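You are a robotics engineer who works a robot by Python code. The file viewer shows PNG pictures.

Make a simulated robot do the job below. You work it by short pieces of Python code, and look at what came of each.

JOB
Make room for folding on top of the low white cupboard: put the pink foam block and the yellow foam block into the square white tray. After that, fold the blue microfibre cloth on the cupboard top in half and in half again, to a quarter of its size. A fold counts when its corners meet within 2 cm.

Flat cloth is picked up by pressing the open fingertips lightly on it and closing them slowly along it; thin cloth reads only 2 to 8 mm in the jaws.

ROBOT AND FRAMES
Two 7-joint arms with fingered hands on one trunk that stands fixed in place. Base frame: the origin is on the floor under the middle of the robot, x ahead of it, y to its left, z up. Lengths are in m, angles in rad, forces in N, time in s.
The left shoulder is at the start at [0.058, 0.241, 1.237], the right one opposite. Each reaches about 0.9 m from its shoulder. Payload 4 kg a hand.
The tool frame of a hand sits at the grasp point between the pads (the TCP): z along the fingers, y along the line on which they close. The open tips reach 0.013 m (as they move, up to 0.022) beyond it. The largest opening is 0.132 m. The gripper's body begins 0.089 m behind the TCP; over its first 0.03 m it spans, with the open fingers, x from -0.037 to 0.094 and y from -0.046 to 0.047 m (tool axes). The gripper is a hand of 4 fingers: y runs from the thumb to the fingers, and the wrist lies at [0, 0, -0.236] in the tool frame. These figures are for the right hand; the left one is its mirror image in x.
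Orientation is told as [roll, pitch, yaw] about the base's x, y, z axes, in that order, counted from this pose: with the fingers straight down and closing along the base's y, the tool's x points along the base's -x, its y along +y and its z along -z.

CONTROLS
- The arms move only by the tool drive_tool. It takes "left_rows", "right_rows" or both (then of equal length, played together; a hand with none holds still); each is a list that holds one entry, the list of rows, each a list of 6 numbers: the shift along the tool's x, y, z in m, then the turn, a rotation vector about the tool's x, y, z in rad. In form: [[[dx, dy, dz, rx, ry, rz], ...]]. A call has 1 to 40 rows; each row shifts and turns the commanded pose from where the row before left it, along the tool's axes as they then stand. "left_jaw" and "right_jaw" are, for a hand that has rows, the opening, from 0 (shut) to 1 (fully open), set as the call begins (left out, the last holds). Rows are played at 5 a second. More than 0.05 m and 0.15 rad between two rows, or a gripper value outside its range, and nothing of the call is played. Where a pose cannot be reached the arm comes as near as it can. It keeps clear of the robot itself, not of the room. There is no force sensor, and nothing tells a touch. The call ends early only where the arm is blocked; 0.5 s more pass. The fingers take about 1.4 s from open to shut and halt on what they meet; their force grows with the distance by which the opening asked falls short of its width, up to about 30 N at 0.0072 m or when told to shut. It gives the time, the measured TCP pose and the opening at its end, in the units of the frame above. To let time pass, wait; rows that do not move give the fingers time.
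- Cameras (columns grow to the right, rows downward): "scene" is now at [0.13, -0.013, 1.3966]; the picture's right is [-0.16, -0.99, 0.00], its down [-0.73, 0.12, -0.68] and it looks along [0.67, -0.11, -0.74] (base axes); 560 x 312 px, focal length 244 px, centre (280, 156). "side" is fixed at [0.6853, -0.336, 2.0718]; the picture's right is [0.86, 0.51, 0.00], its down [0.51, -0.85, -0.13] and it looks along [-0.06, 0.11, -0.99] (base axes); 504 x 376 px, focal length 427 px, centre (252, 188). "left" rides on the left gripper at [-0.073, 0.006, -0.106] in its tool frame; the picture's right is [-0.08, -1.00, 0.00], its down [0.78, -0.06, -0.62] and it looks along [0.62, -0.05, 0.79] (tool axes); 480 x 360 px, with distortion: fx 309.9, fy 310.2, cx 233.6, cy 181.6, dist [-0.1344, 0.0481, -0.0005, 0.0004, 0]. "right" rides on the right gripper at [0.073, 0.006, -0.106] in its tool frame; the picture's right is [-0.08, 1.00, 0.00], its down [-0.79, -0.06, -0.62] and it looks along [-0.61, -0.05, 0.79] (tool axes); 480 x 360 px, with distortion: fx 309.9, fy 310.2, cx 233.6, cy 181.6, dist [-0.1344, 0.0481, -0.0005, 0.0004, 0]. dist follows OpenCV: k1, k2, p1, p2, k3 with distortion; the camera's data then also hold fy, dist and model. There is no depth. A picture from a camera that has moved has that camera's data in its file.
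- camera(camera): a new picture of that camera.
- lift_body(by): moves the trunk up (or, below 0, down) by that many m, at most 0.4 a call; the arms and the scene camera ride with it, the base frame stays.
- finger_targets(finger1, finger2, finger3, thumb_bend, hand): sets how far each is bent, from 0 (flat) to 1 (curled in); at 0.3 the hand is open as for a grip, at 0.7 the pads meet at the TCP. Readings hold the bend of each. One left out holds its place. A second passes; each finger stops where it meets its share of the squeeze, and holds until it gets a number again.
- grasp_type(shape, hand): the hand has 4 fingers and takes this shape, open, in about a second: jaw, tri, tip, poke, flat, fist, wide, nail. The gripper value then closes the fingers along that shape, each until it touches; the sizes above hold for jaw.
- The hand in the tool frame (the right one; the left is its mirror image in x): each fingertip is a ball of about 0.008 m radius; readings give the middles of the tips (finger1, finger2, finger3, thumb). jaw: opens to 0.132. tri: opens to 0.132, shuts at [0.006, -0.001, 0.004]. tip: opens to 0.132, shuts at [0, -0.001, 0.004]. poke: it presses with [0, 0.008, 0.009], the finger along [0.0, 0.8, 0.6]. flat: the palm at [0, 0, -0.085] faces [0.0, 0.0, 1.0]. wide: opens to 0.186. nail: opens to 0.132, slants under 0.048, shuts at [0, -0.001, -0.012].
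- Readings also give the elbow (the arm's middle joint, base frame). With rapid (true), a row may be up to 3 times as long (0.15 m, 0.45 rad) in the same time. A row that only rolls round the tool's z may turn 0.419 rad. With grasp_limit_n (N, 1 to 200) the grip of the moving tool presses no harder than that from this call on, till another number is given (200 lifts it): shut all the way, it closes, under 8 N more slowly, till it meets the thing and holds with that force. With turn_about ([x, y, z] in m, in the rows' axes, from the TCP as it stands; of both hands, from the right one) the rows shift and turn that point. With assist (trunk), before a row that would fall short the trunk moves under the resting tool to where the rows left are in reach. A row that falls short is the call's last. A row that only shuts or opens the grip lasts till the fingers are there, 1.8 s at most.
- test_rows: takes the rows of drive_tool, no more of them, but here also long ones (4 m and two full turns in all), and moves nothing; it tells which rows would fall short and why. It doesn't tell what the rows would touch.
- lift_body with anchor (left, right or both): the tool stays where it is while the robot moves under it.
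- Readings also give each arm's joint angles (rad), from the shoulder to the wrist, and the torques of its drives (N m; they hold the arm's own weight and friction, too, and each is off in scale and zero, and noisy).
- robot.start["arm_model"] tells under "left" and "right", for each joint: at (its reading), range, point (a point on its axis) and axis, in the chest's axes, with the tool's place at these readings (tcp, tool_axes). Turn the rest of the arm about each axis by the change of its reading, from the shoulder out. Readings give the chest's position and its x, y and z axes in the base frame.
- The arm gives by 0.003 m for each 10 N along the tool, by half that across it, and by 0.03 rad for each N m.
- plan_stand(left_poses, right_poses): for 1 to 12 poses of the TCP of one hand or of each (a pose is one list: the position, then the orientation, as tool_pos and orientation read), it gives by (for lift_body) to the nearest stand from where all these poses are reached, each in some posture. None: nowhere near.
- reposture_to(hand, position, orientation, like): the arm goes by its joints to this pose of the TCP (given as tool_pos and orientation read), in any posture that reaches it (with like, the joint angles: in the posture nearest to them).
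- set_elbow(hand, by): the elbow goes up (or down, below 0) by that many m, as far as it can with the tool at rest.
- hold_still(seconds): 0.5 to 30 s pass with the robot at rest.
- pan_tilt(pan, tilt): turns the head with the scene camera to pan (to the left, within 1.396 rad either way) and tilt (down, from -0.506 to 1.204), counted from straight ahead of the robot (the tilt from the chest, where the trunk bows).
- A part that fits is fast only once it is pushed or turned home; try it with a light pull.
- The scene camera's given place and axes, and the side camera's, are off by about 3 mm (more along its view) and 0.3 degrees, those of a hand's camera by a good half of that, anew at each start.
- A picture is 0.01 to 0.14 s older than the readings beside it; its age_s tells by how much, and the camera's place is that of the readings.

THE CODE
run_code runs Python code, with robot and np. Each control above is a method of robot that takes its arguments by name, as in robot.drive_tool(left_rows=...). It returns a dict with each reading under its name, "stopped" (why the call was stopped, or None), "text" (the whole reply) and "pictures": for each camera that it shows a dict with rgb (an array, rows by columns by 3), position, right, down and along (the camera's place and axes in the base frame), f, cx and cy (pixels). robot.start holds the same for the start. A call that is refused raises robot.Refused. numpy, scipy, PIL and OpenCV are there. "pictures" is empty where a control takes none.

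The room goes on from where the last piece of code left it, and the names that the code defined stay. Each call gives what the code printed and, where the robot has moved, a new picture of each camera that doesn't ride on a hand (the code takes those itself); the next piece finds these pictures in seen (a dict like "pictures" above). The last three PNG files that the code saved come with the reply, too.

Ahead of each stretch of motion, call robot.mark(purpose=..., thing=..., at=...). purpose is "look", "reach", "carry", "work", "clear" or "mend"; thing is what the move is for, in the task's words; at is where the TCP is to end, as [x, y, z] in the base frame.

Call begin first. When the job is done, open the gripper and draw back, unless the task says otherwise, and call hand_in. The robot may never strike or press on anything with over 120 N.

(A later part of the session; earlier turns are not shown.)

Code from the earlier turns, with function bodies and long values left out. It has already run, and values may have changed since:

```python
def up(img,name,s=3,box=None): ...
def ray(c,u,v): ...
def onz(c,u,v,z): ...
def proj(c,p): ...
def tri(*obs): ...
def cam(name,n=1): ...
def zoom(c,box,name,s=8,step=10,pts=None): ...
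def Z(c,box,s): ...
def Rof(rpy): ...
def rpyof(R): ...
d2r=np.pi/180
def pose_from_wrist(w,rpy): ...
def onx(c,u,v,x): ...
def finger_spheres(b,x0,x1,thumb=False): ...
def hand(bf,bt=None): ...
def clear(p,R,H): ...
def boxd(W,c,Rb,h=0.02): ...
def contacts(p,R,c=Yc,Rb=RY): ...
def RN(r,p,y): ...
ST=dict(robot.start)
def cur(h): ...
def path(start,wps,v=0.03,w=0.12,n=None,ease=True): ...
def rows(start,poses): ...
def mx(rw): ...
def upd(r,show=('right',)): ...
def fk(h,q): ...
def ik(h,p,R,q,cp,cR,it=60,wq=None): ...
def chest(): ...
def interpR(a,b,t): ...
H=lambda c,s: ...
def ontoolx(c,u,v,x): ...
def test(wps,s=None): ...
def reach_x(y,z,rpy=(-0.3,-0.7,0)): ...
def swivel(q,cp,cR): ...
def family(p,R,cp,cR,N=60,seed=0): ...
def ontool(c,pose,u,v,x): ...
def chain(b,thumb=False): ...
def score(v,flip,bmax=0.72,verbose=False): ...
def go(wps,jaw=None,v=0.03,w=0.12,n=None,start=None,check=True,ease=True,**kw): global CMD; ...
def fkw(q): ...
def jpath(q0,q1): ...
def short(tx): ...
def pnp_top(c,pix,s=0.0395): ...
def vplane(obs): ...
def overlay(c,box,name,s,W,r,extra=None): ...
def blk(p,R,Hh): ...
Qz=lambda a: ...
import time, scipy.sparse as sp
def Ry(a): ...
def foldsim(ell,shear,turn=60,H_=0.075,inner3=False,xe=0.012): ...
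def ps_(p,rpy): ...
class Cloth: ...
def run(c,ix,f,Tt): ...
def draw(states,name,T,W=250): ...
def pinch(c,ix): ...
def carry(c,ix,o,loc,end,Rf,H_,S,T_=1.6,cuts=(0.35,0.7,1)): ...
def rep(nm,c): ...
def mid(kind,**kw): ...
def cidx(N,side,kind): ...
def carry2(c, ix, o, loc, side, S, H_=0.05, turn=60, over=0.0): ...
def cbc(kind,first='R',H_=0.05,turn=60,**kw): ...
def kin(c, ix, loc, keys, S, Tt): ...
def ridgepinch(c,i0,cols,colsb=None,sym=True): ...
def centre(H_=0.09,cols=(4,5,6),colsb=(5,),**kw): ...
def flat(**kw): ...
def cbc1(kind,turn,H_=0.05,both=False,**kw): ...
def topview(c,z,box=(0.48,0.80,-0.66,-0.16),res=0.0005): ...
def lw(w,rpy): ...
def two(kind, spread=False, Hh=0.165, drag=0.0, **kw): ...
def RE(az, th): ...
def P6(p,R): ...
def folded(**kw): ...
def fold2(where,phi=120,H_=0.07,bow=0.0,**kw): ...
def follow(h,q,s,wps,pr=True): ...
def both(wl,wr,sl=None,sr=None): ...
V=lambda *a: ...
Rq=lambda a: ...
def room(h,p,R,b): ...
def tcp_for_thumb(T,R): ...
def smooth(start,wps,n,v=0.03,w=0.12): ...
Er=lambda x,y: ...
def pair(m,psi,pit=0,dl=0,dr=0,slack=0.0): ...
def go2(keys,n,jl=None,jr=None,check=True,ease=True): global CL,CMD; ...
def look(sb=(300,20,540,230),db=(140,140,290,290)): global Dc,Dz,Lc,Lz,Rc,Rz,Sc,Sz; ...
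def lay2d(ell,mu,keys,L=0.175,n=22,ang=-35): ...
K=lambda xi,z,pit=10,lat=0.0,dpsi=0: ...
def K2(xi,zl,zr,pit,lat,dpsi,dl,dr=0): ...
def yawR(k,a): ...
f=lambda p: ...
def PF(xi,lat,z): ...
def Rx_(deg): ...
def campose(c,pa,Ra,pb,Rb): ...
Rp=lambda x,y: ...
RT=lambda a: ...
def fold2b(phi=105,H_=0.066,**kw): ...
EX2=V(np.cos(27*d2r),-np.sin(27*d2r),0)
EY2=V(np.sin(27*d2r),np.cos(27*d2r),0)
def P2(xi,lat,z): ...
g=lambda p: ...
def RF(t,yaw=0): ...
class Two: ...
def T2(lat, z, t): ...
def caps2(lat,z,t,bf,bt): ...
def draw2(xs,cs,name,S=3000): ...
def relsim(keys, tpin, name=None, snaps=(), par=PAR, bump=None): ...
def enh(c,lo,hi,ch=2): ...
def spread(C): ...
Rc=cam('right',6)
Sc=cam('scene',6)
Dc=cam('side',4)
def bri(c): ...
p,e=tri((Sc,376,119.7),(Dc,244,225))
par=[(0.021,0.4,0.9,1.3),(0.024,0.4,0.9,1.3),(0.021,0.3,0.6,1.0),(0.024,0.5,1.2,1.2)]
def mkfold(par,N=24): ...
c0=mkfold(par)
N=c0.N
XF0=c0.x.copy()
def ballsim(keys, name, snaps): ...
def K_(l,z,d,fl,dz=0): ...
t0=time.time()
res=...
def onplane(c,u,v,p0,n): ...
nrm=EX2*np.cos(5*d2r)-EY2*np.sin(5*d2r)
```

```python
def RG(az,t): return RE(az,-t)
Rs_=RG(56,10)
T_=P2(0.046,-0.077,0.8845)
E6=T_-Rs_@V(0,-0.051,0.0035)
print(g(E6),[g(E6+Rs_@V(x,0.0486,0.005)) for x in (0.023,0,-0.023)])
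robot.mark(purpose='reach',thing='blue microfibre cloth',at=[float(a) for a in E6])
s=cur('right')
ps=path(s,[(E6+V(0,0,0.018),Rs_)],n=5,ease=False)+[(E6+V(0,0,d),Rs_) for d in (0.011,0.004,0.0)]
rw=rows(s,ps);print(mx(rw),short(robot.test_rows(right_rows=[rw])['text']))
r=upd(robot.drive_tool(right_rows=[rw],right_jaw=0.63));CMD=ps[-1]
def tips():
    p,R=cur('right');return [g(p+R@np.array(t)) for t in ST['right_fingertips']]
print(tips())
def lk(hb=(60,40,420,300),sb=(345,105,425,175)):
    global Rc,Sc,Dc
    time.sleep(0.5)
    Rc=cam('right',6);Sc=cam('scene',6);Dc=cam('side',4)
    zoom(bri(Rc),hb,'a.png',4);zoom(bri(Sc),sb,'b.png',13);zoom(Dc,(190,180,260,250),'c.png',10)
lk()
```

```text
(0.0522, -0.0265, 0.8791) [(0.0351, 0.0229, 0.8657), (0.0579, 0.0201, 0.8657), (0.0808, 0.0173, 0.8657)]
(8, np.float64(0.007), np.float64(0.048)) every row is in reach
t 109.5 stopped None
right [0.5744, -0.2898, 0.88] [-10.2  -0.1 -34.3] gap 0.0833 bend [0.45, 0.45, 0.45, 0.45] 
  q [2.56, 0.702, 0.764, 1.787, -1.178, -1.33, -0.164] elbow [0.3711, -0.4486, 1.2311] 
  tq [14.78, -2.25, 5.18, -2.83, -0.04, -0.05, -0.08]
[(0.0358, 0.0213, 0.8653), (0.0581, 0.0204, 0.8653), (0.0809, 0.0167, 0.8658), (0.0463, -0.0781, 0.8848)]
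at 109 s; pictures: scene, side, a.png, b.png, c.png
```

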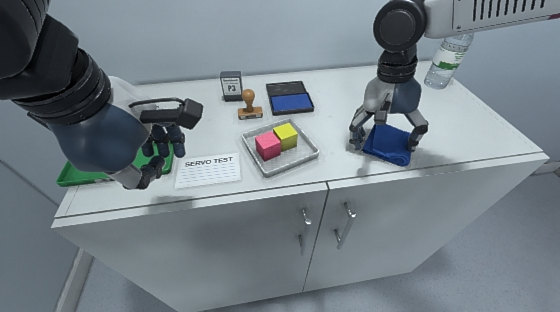

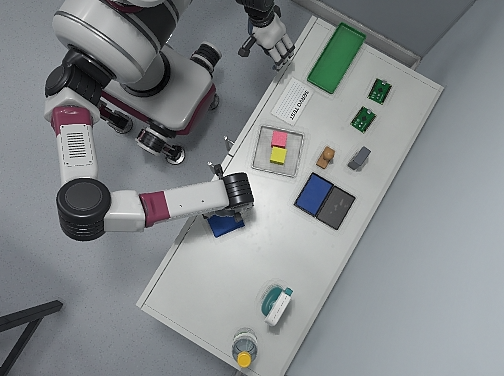

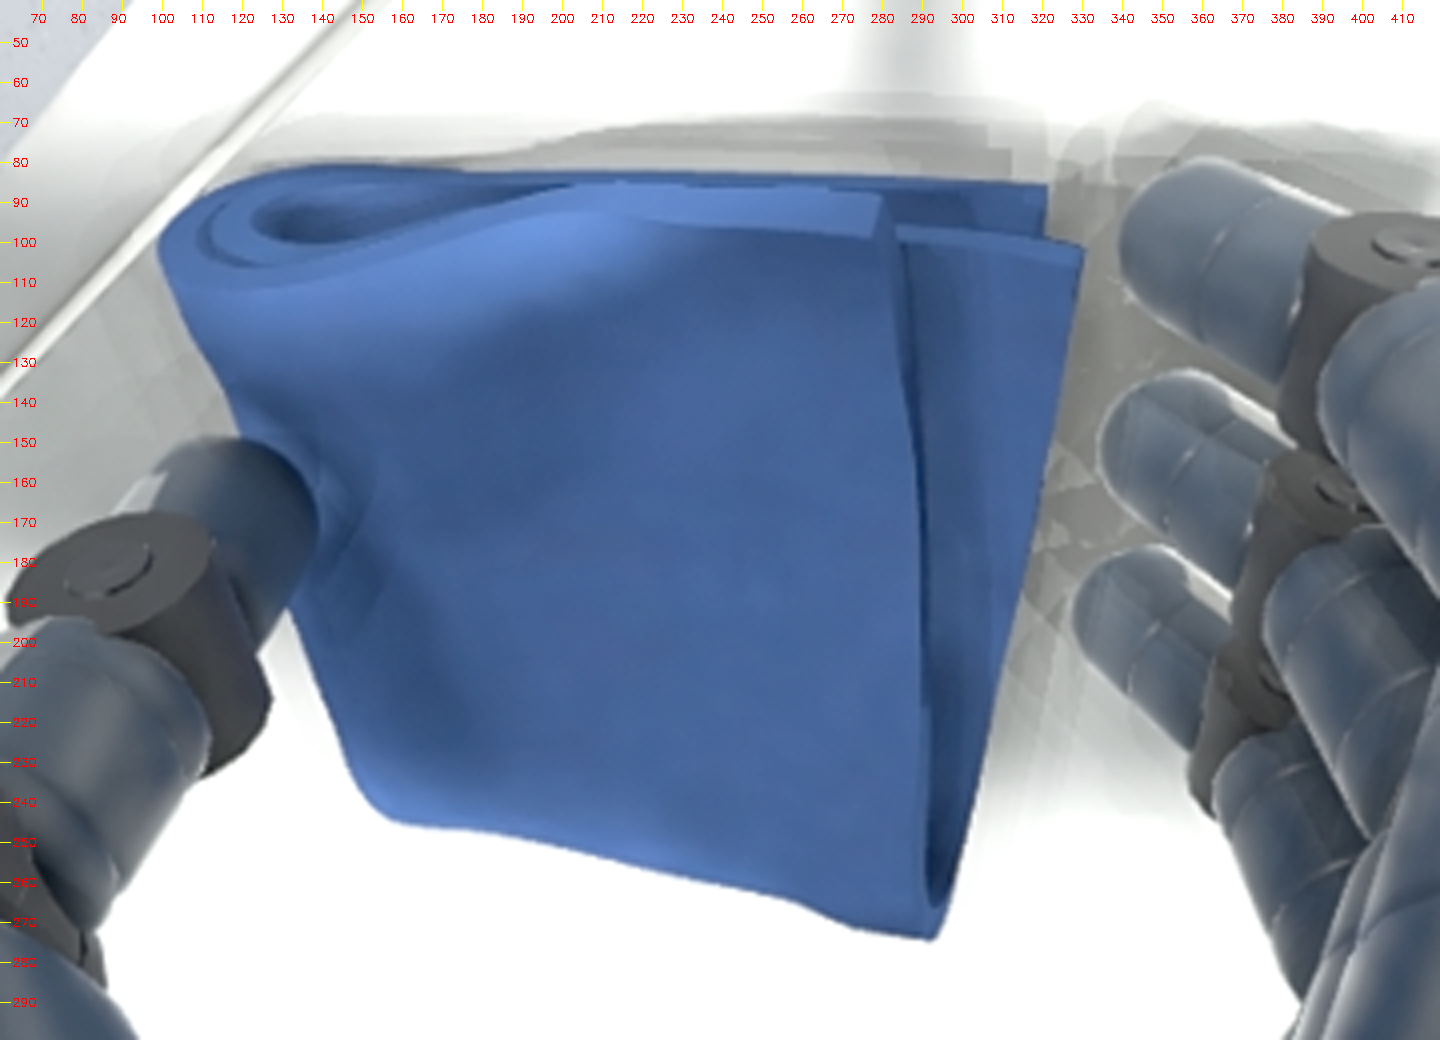

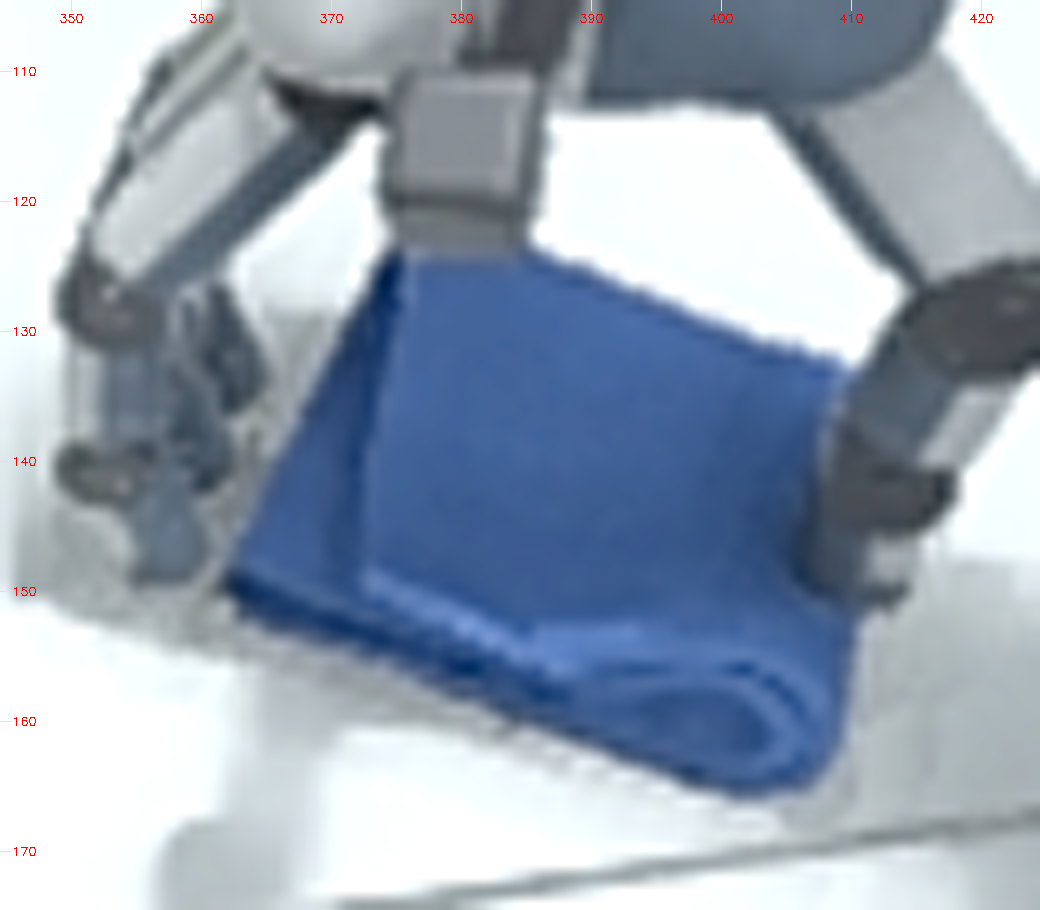

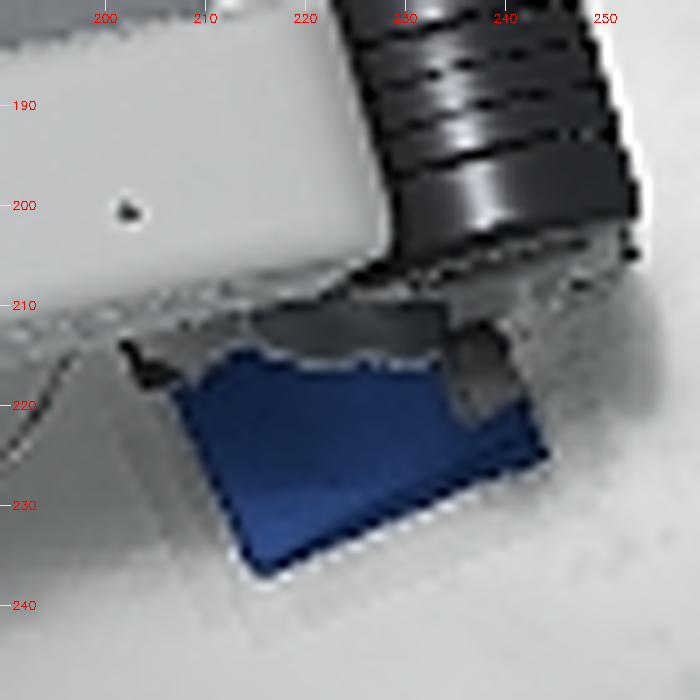

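```python
pn,Rn=cur('right')
Rold=campose(Rc,pn,Rn,V(0.5694,-0.2804,0.8954),Rof(np.array([0.1,-0.1,-24.7])*d2r))
for nm,a,b in (('BRlo',(274.6,98),(279.5,88.3)),('BRhi',(272.7,106.7),(277.3,99)),('TL',(298,97.5),(321.5,85.5)),('TR',(306,112),(330.5,101)),('CR',(265,255),(293.5,274))):
    p,e=tri((Rold,)+a,(Rc,)+b);print(nm,g(p),e)
Rc4=Rc
robot.mark(purpose='work',thing='blue microfibre cloth',at=[float(a) for a in pn])
r=upd(robot.finger_targets(thumb_bend=0.515,hand='right'))
print(tips())
lk()
```

```text
BRlo (0.0213, -0.0044, 0.8859) [0.0003, 0.0003]
BRhi (0.024, -0.0053, 0.8884) [0.0003, 0.0003]
TL (0.0313, 0.0099, 0.8624) [0.0003, 0.0003]
TR (0.0351, 0.0127, 0.8702) [0.0, 0.0]
CR (0.1044, -0.0069, 0.8982) [0.0007, 0.0007]
t 110.4 stopped None
right [0.5744, -0.2899, 0.8799] [-10.2  -0.1 -34.3] gap 0.0786 bend [0.45, 0.45, 0.45, 0.5] 
  q [2.56, 0.702, 0.764, 1.787, -1.18, -1.33, -0.164] elbow [0.3711, -0.4486, 1.2311] 
  tq [14.61, -2.77, 5.25, -3.11, 0.05, -0.12, -0.09]
[(0.0358, 0.0212, 0.8652), (0.0581, 0.0203, 0.8652), (0.0809, 0.0166, 0.8657), (0.0481, -0.0692, 0.8839)]
at 110 s; pictures: scene, side, a.png, b.png, c.png
```

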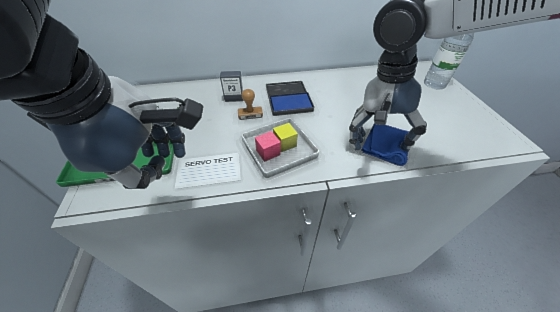

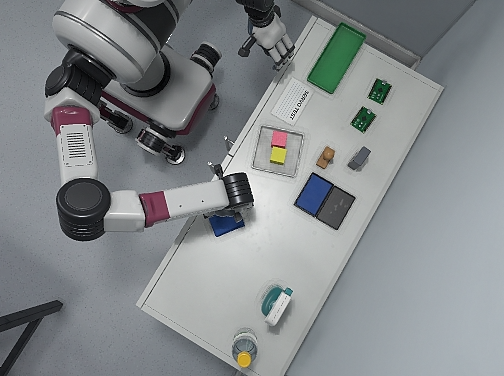

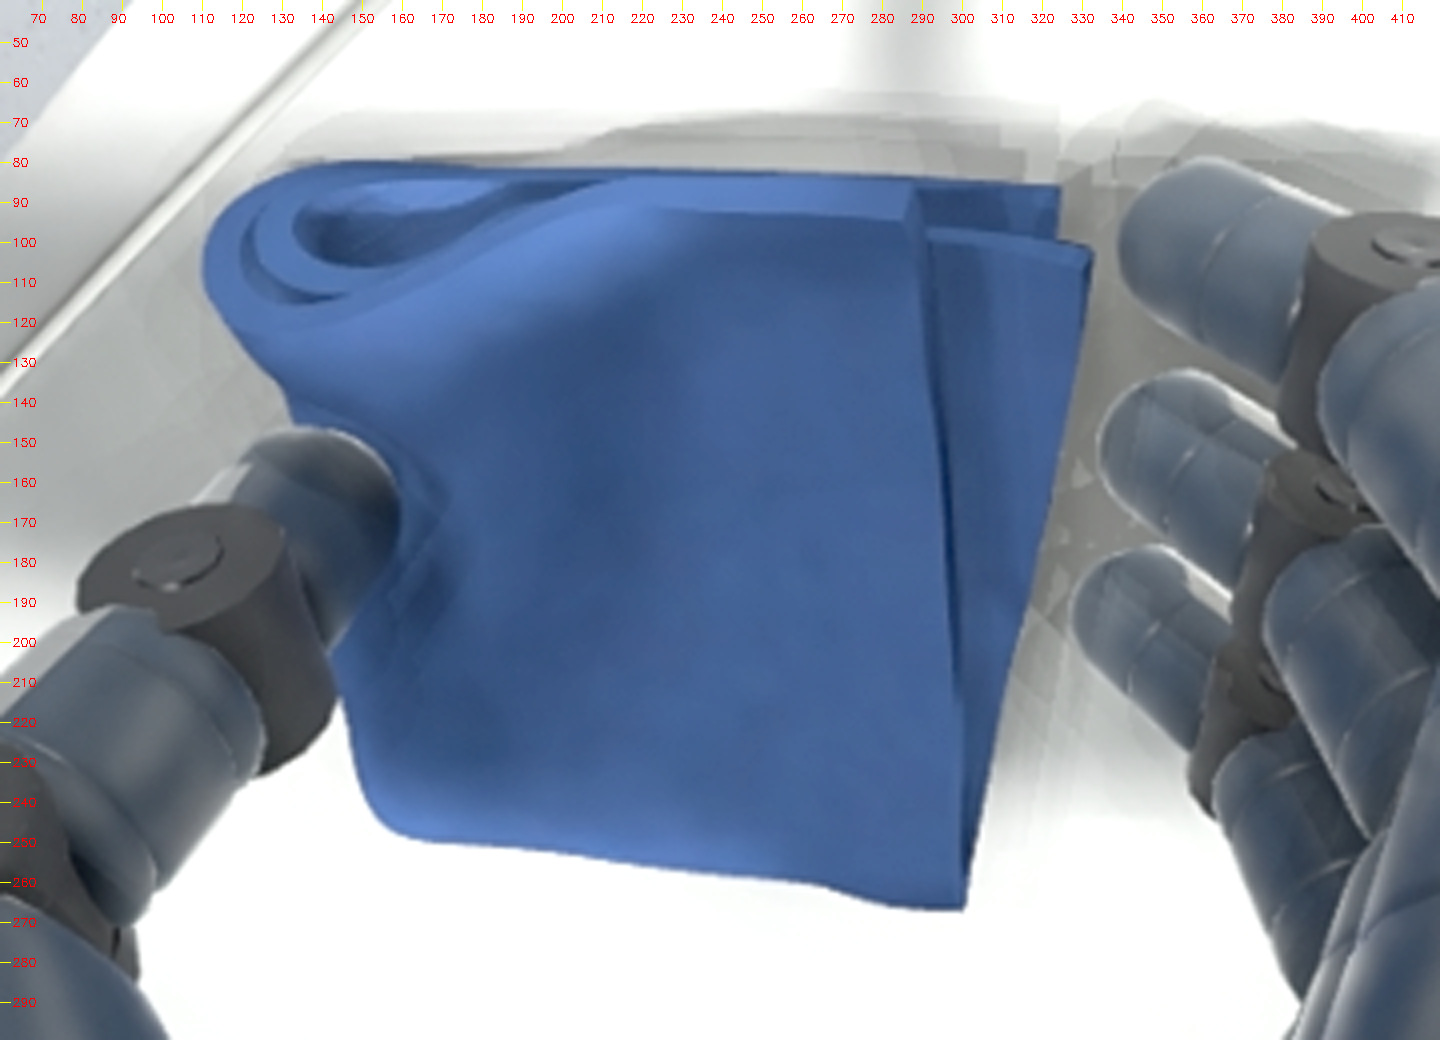

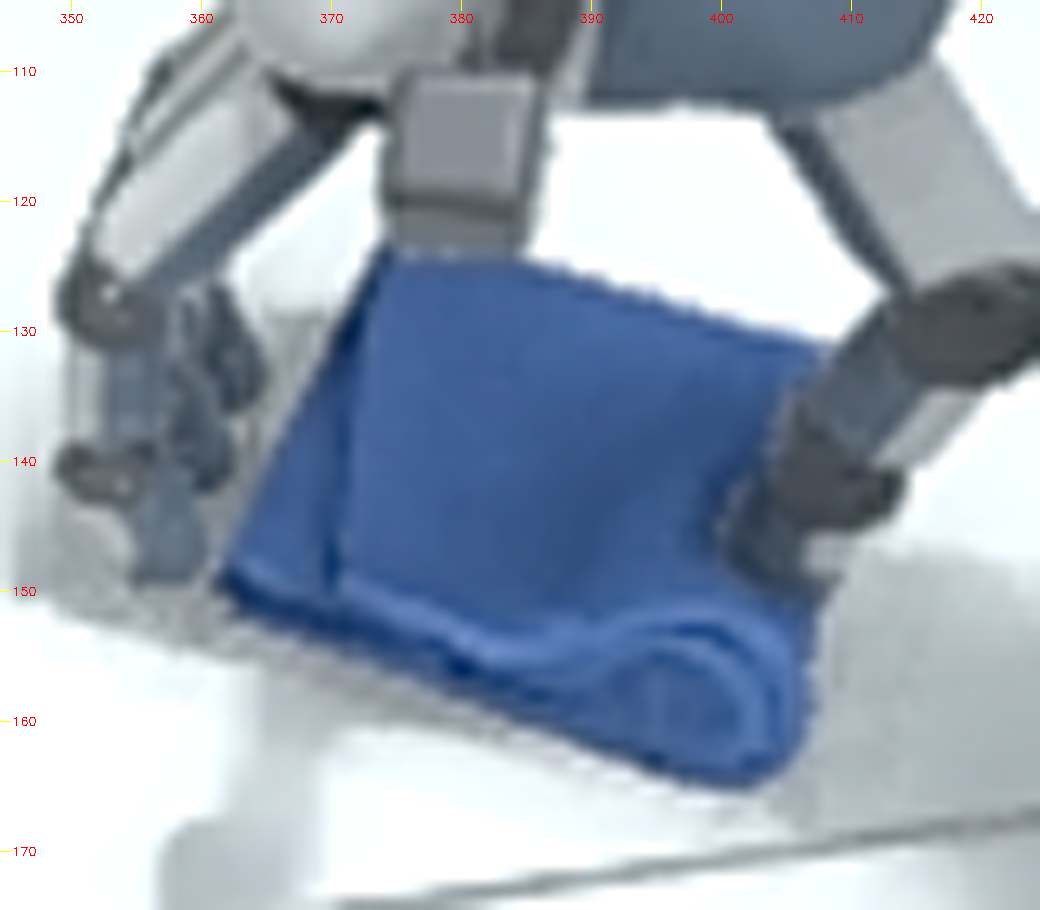

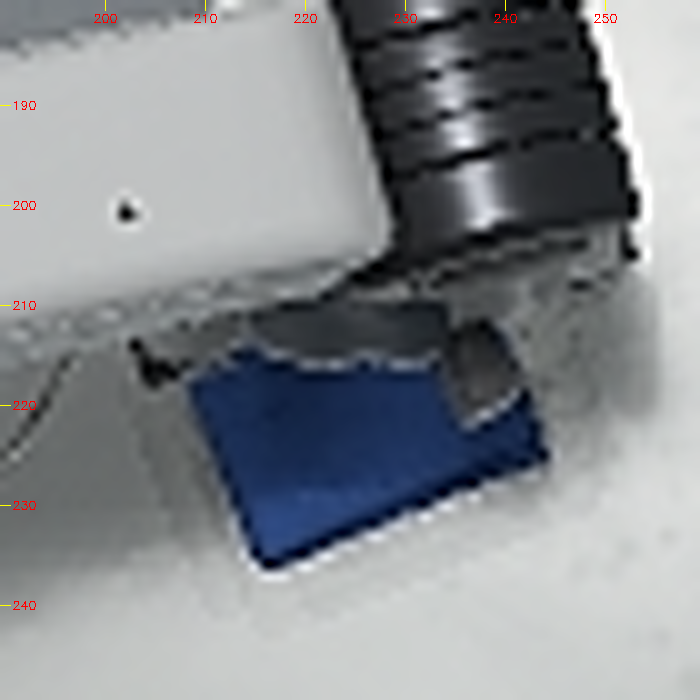

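```python
Rc5=Rc
r=upd(robot.finger_targets(thumb_bend=0.57,hand='right'))
print(tips())
lk()
```

```text
t 111.3 stopped None
right [0.5744, -0.2899, 0.8799] [-10.2  -0.1 -34.3] gap 0.0704 bend [0.45, 0.45, 0.45, 0.56] 
  q [2.56, 0.702, 0.764, 1.787, -1.18, -1.33, -0.164] elbow [0.3711, -0.4486, 1.2311] 
  tq [14.61, -2.89, 5.26, -3.02, 0.08, -0.12, -0.12]
[(0.0358, 0.0212, 0.8652), (0.0581, 0.0203, 0.8652), (0.0809, 0.0166, 0.8657), (0.0486, -0.0615, 0.8819)]
at 111 s; pictures: scene, side, a.png, b.png, c.png
```

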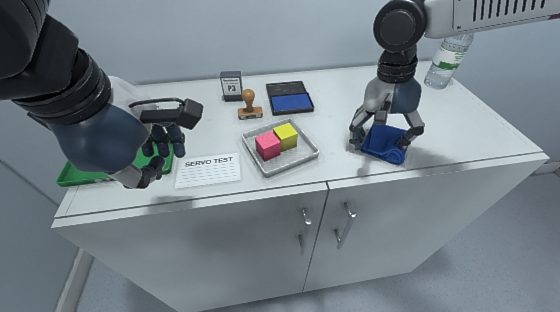

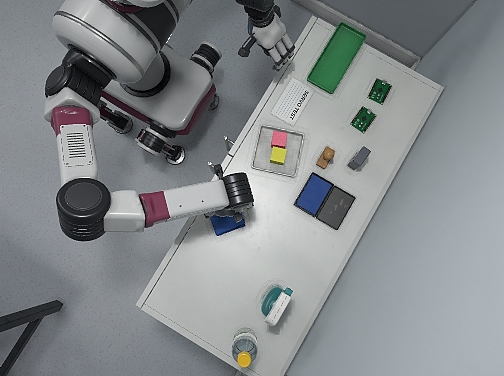

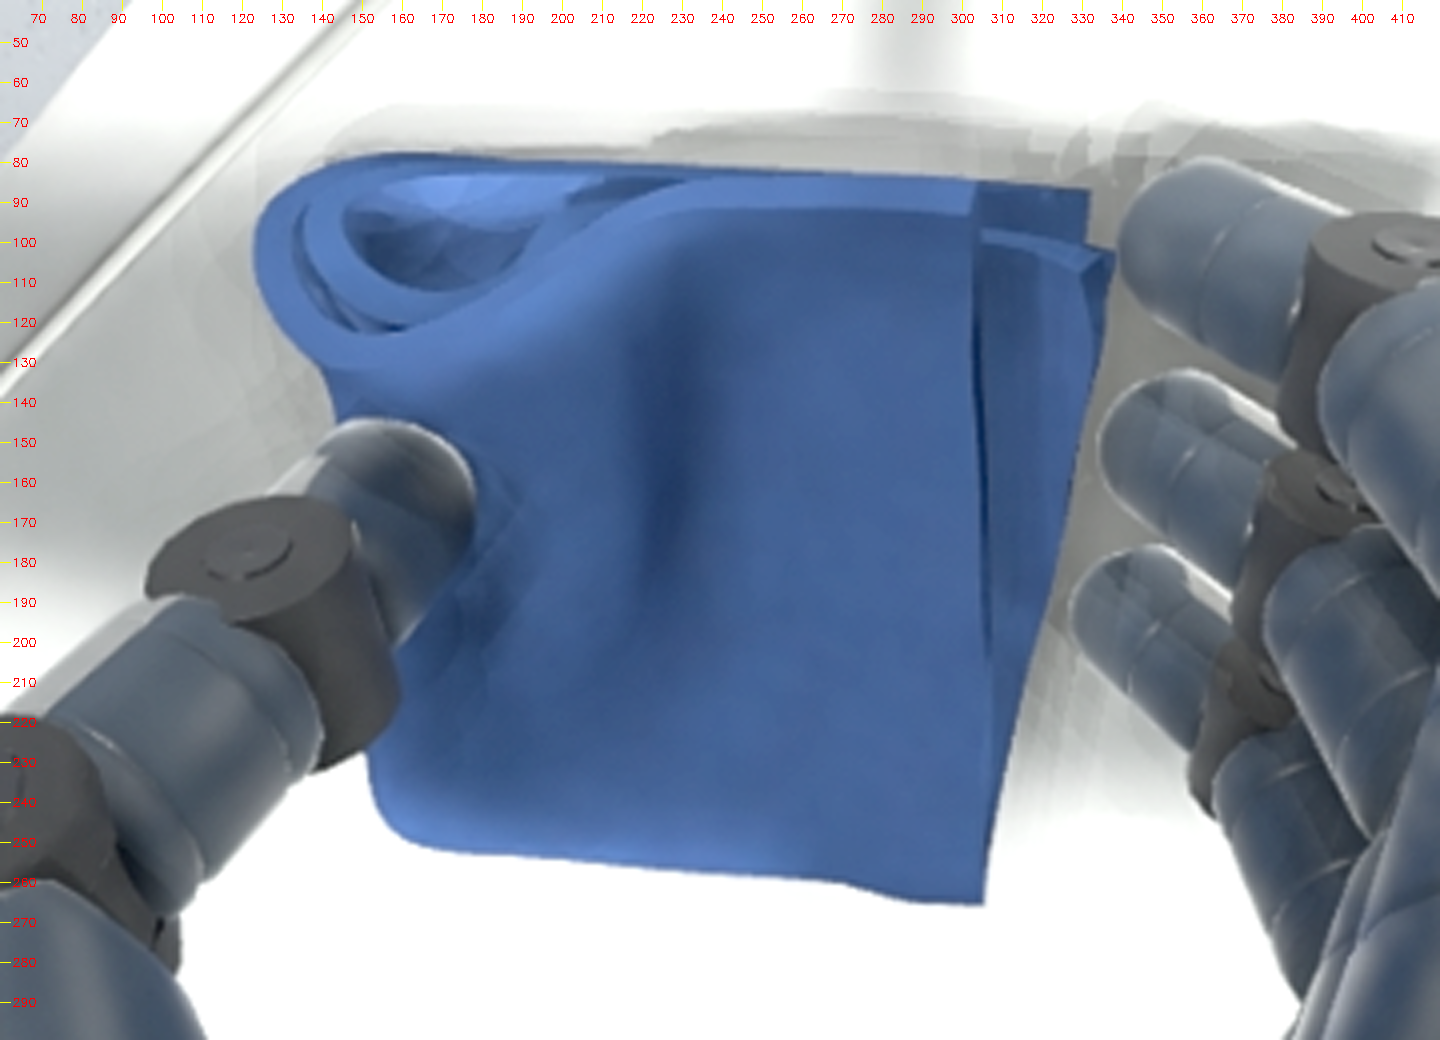

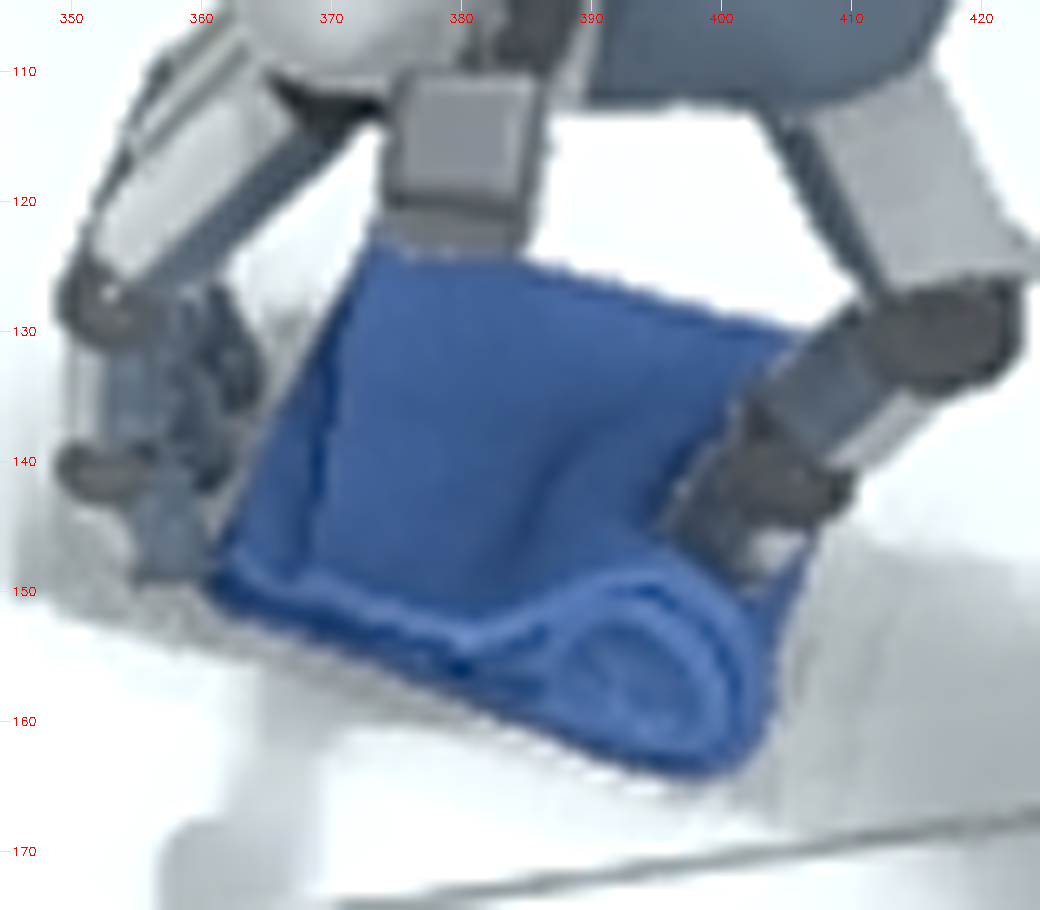

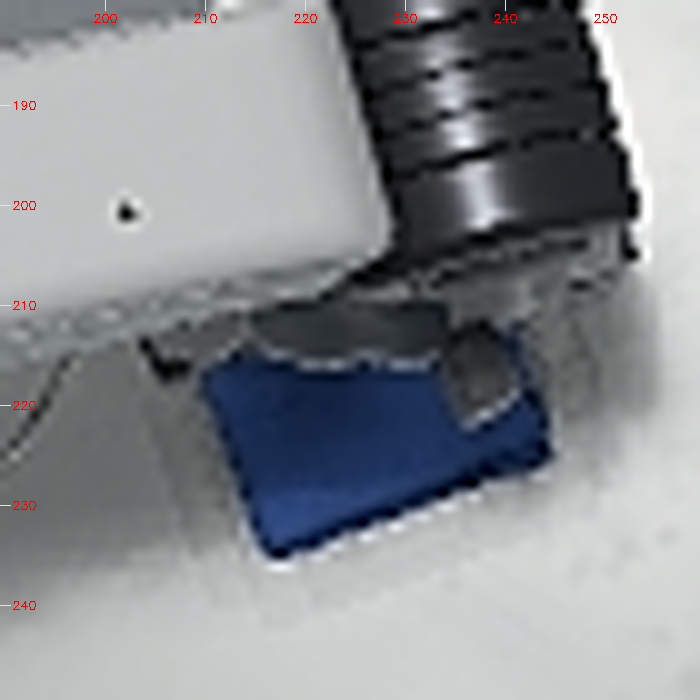

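```python
Rc6=Rc
zoom(enh(Rc,45,135),(280,70,350,125),'a.png',18)
zoom(enh(Sc,40,170),(352,135,387,165),'b.png',30)
C={'BL':onz(Rc,338,102.7,0.858),'TL':onz(Rc,332,87.5,0.861),'TR':onz(Rc,332,105,0.869),'BR':onz(Rc,303,89,0.872)}
for k,v in C.items(): print(k,g(v),proj(Sc,v).round(1))
spread(C)
```

```text
BL (0.0417, 0.0165, 0.858) [359.6 148.8]
TL (0.0335, 0.014, 0.861) [360.8 150.7]
TR (0.0374, 0.0133, 0.869) [362.2 146.9]
BR (0.0284, 0.0028, 0.872) [367.3 149.8]
BL TL 3D 9.1 2D 8.6
BL TR 3D 12.2 2D 5.4
BL BR 3D 23.7 2D 19.1
TL TR 3D 9.0 2D 4.0
TL BR 3D 16.5 2D 12.3
TR BR 3D 14.2 2D 13.8
at 111 s; pictures: a.png, b.png
```

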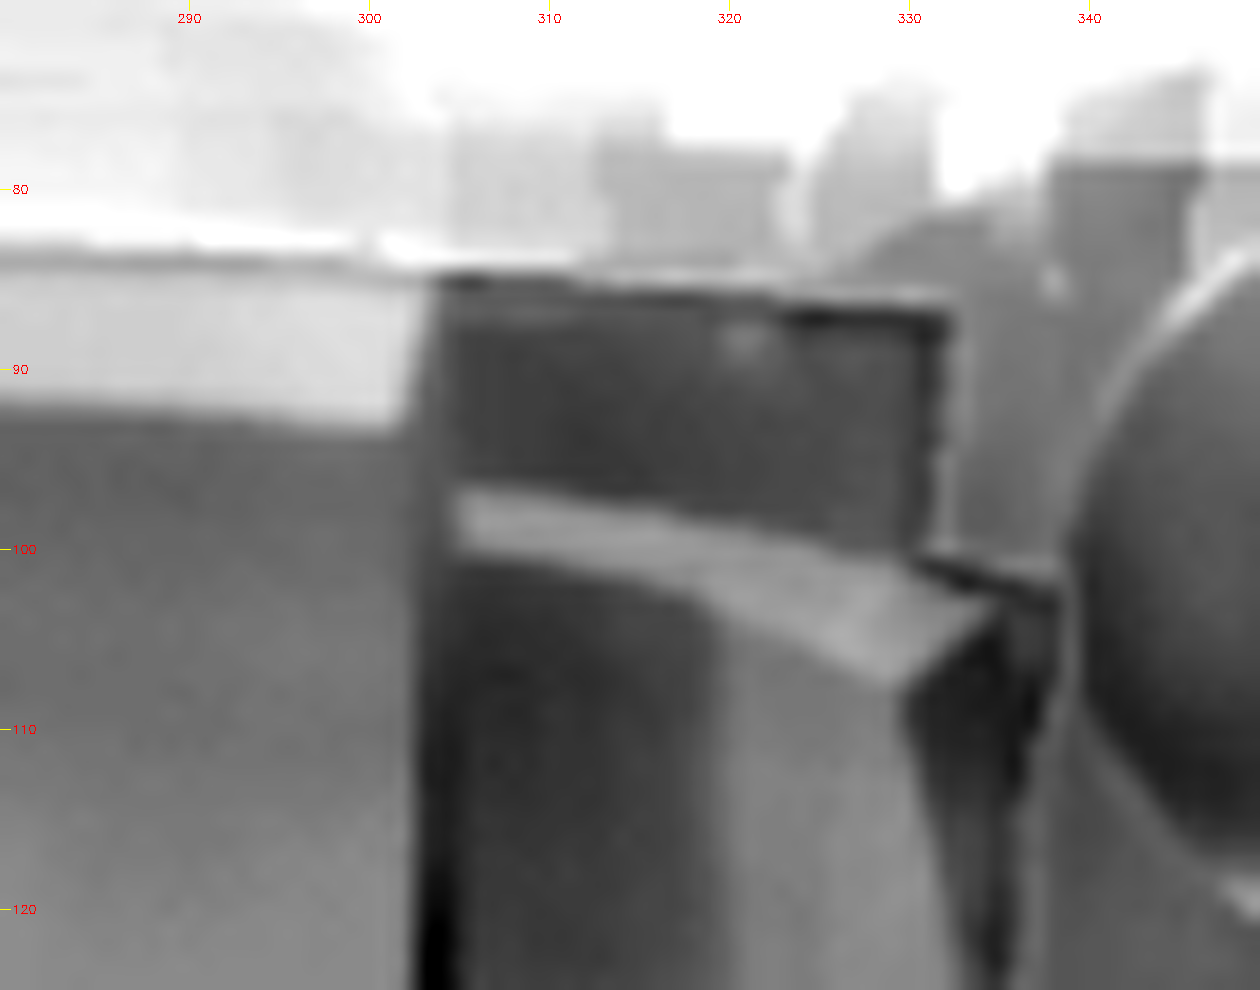

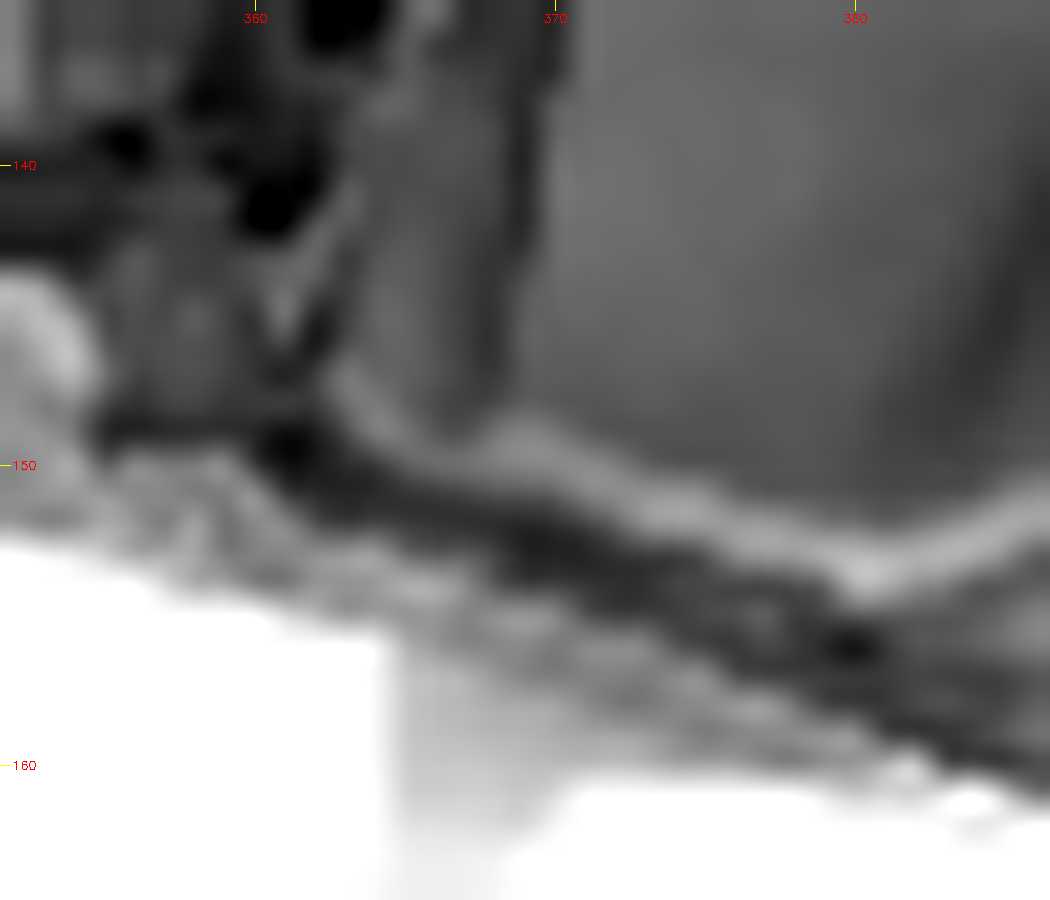

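```python
r=upd(robot.finger_targets(finger1=0.37,finger2=0.37,finger3=0.37,thumb_bend=0.565,hand='right'))
print(tips())
lk()
zoom(enh(Rc,45,135),(280,70,365,130),'c.png',15)
```

```text
t 112.6 stopped None
right [0.5744, -0.2899, 0.8799] [-10.2  -0.1 -34.3] gap 0.0821 bend [0.38, 0.37, 0.37, 0.56] 
  q [2.56, 0.702, 0.764, 1.787, -1.18, -1.33, -0.164] elbow [0.3711, -0.4486, 1.2311] 
  tq [14.7, -2.74, 5.41, -3.12, 0.02, -0.12, -0.1]
[(0.0376, 0.0358, 0.8643), (0.0598, 0.032, 0.864), (0.0832, 0.0286, 0.8645), (0.0492, -0.0602, 0.8823)]
at 113 s; pictures: scene, side, a.png, b.png, c.png
```

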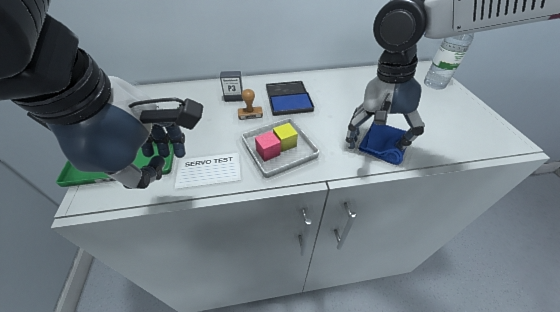

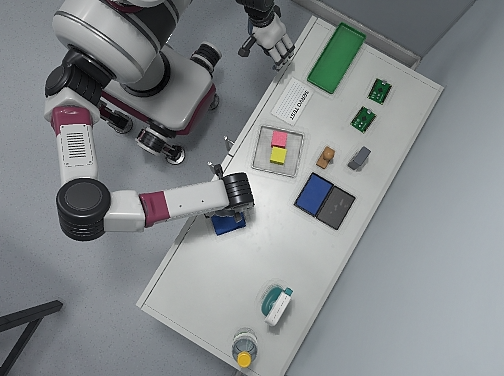

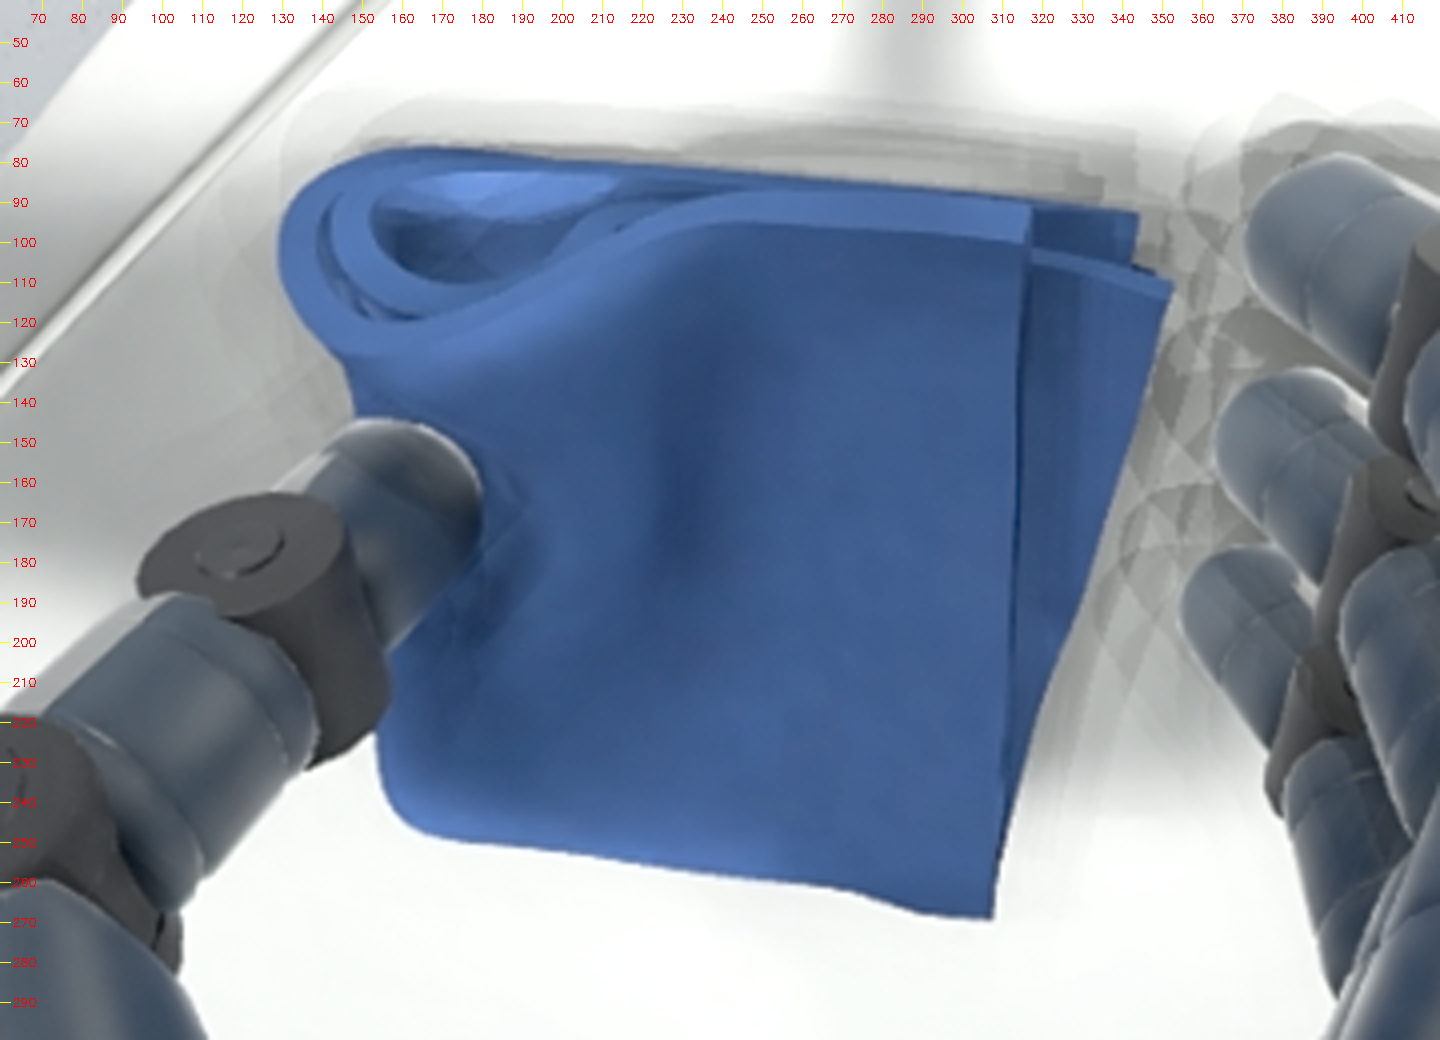

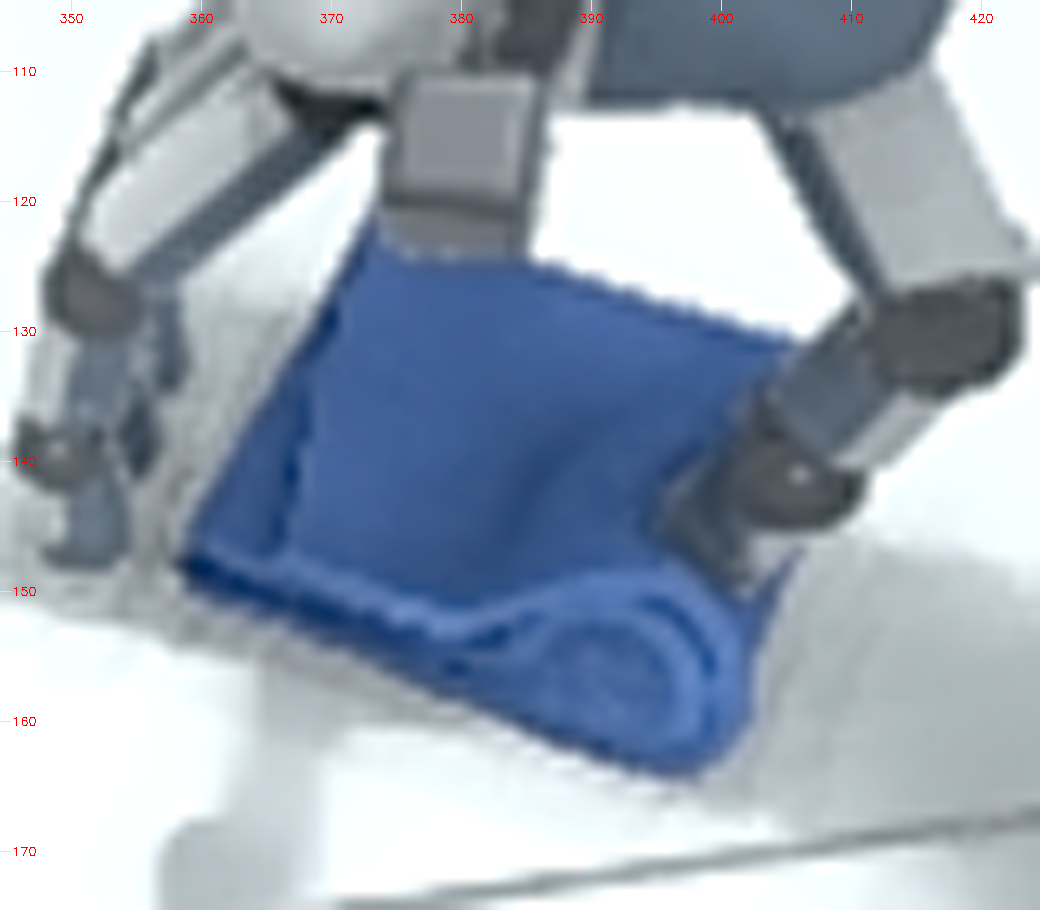

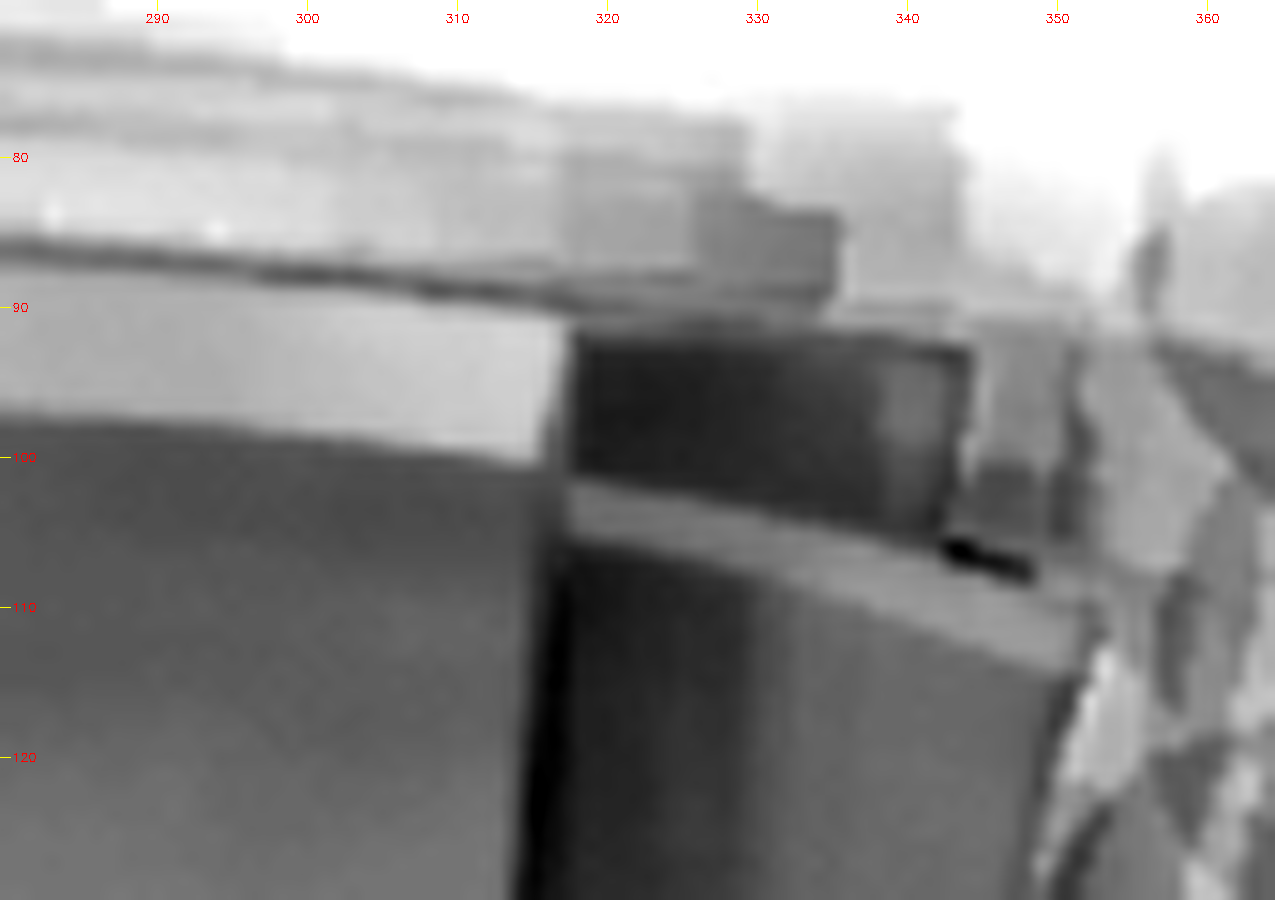

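```python
Rc7=Rc
C={'BL':onz(Rc,348.5,107.5,0.857),'TL':onz(Rc,344,93.5,0.861),'TR':onz(Rc,352,112,0.867),'BR':onz(Rc,316.5,95.5,0.871)}
for k,v in C.items(): print(k,g(v),proj(Sc,v).round(1))
spread(C)
zoom(enh(Sc,40,170),(350,135,385,165),'b.png',30)
```

```text
BL (0.0449, 0.0209, 0.857) [357.6 147.7]
TL (0.0366, 0.0187, 0.861) [358.7 149.2]
TR (0.0422, 0.0211, 0.867) [358.4 145.3]
BR (0.032, 0.0075, 0.871) [365.  148.5]
BL TL 3D 9.5 2D 8.6
BL TR 3D 10.4 2D 2.7
BL BR 3D 23.3 2D 18.6
TL TR 3D 8.6 2D 6.1
TL BR 3D 15.7 2D 12.1
TR BR 3D 17.4 2D 17.0
at 113 s; pictures: b.png
```

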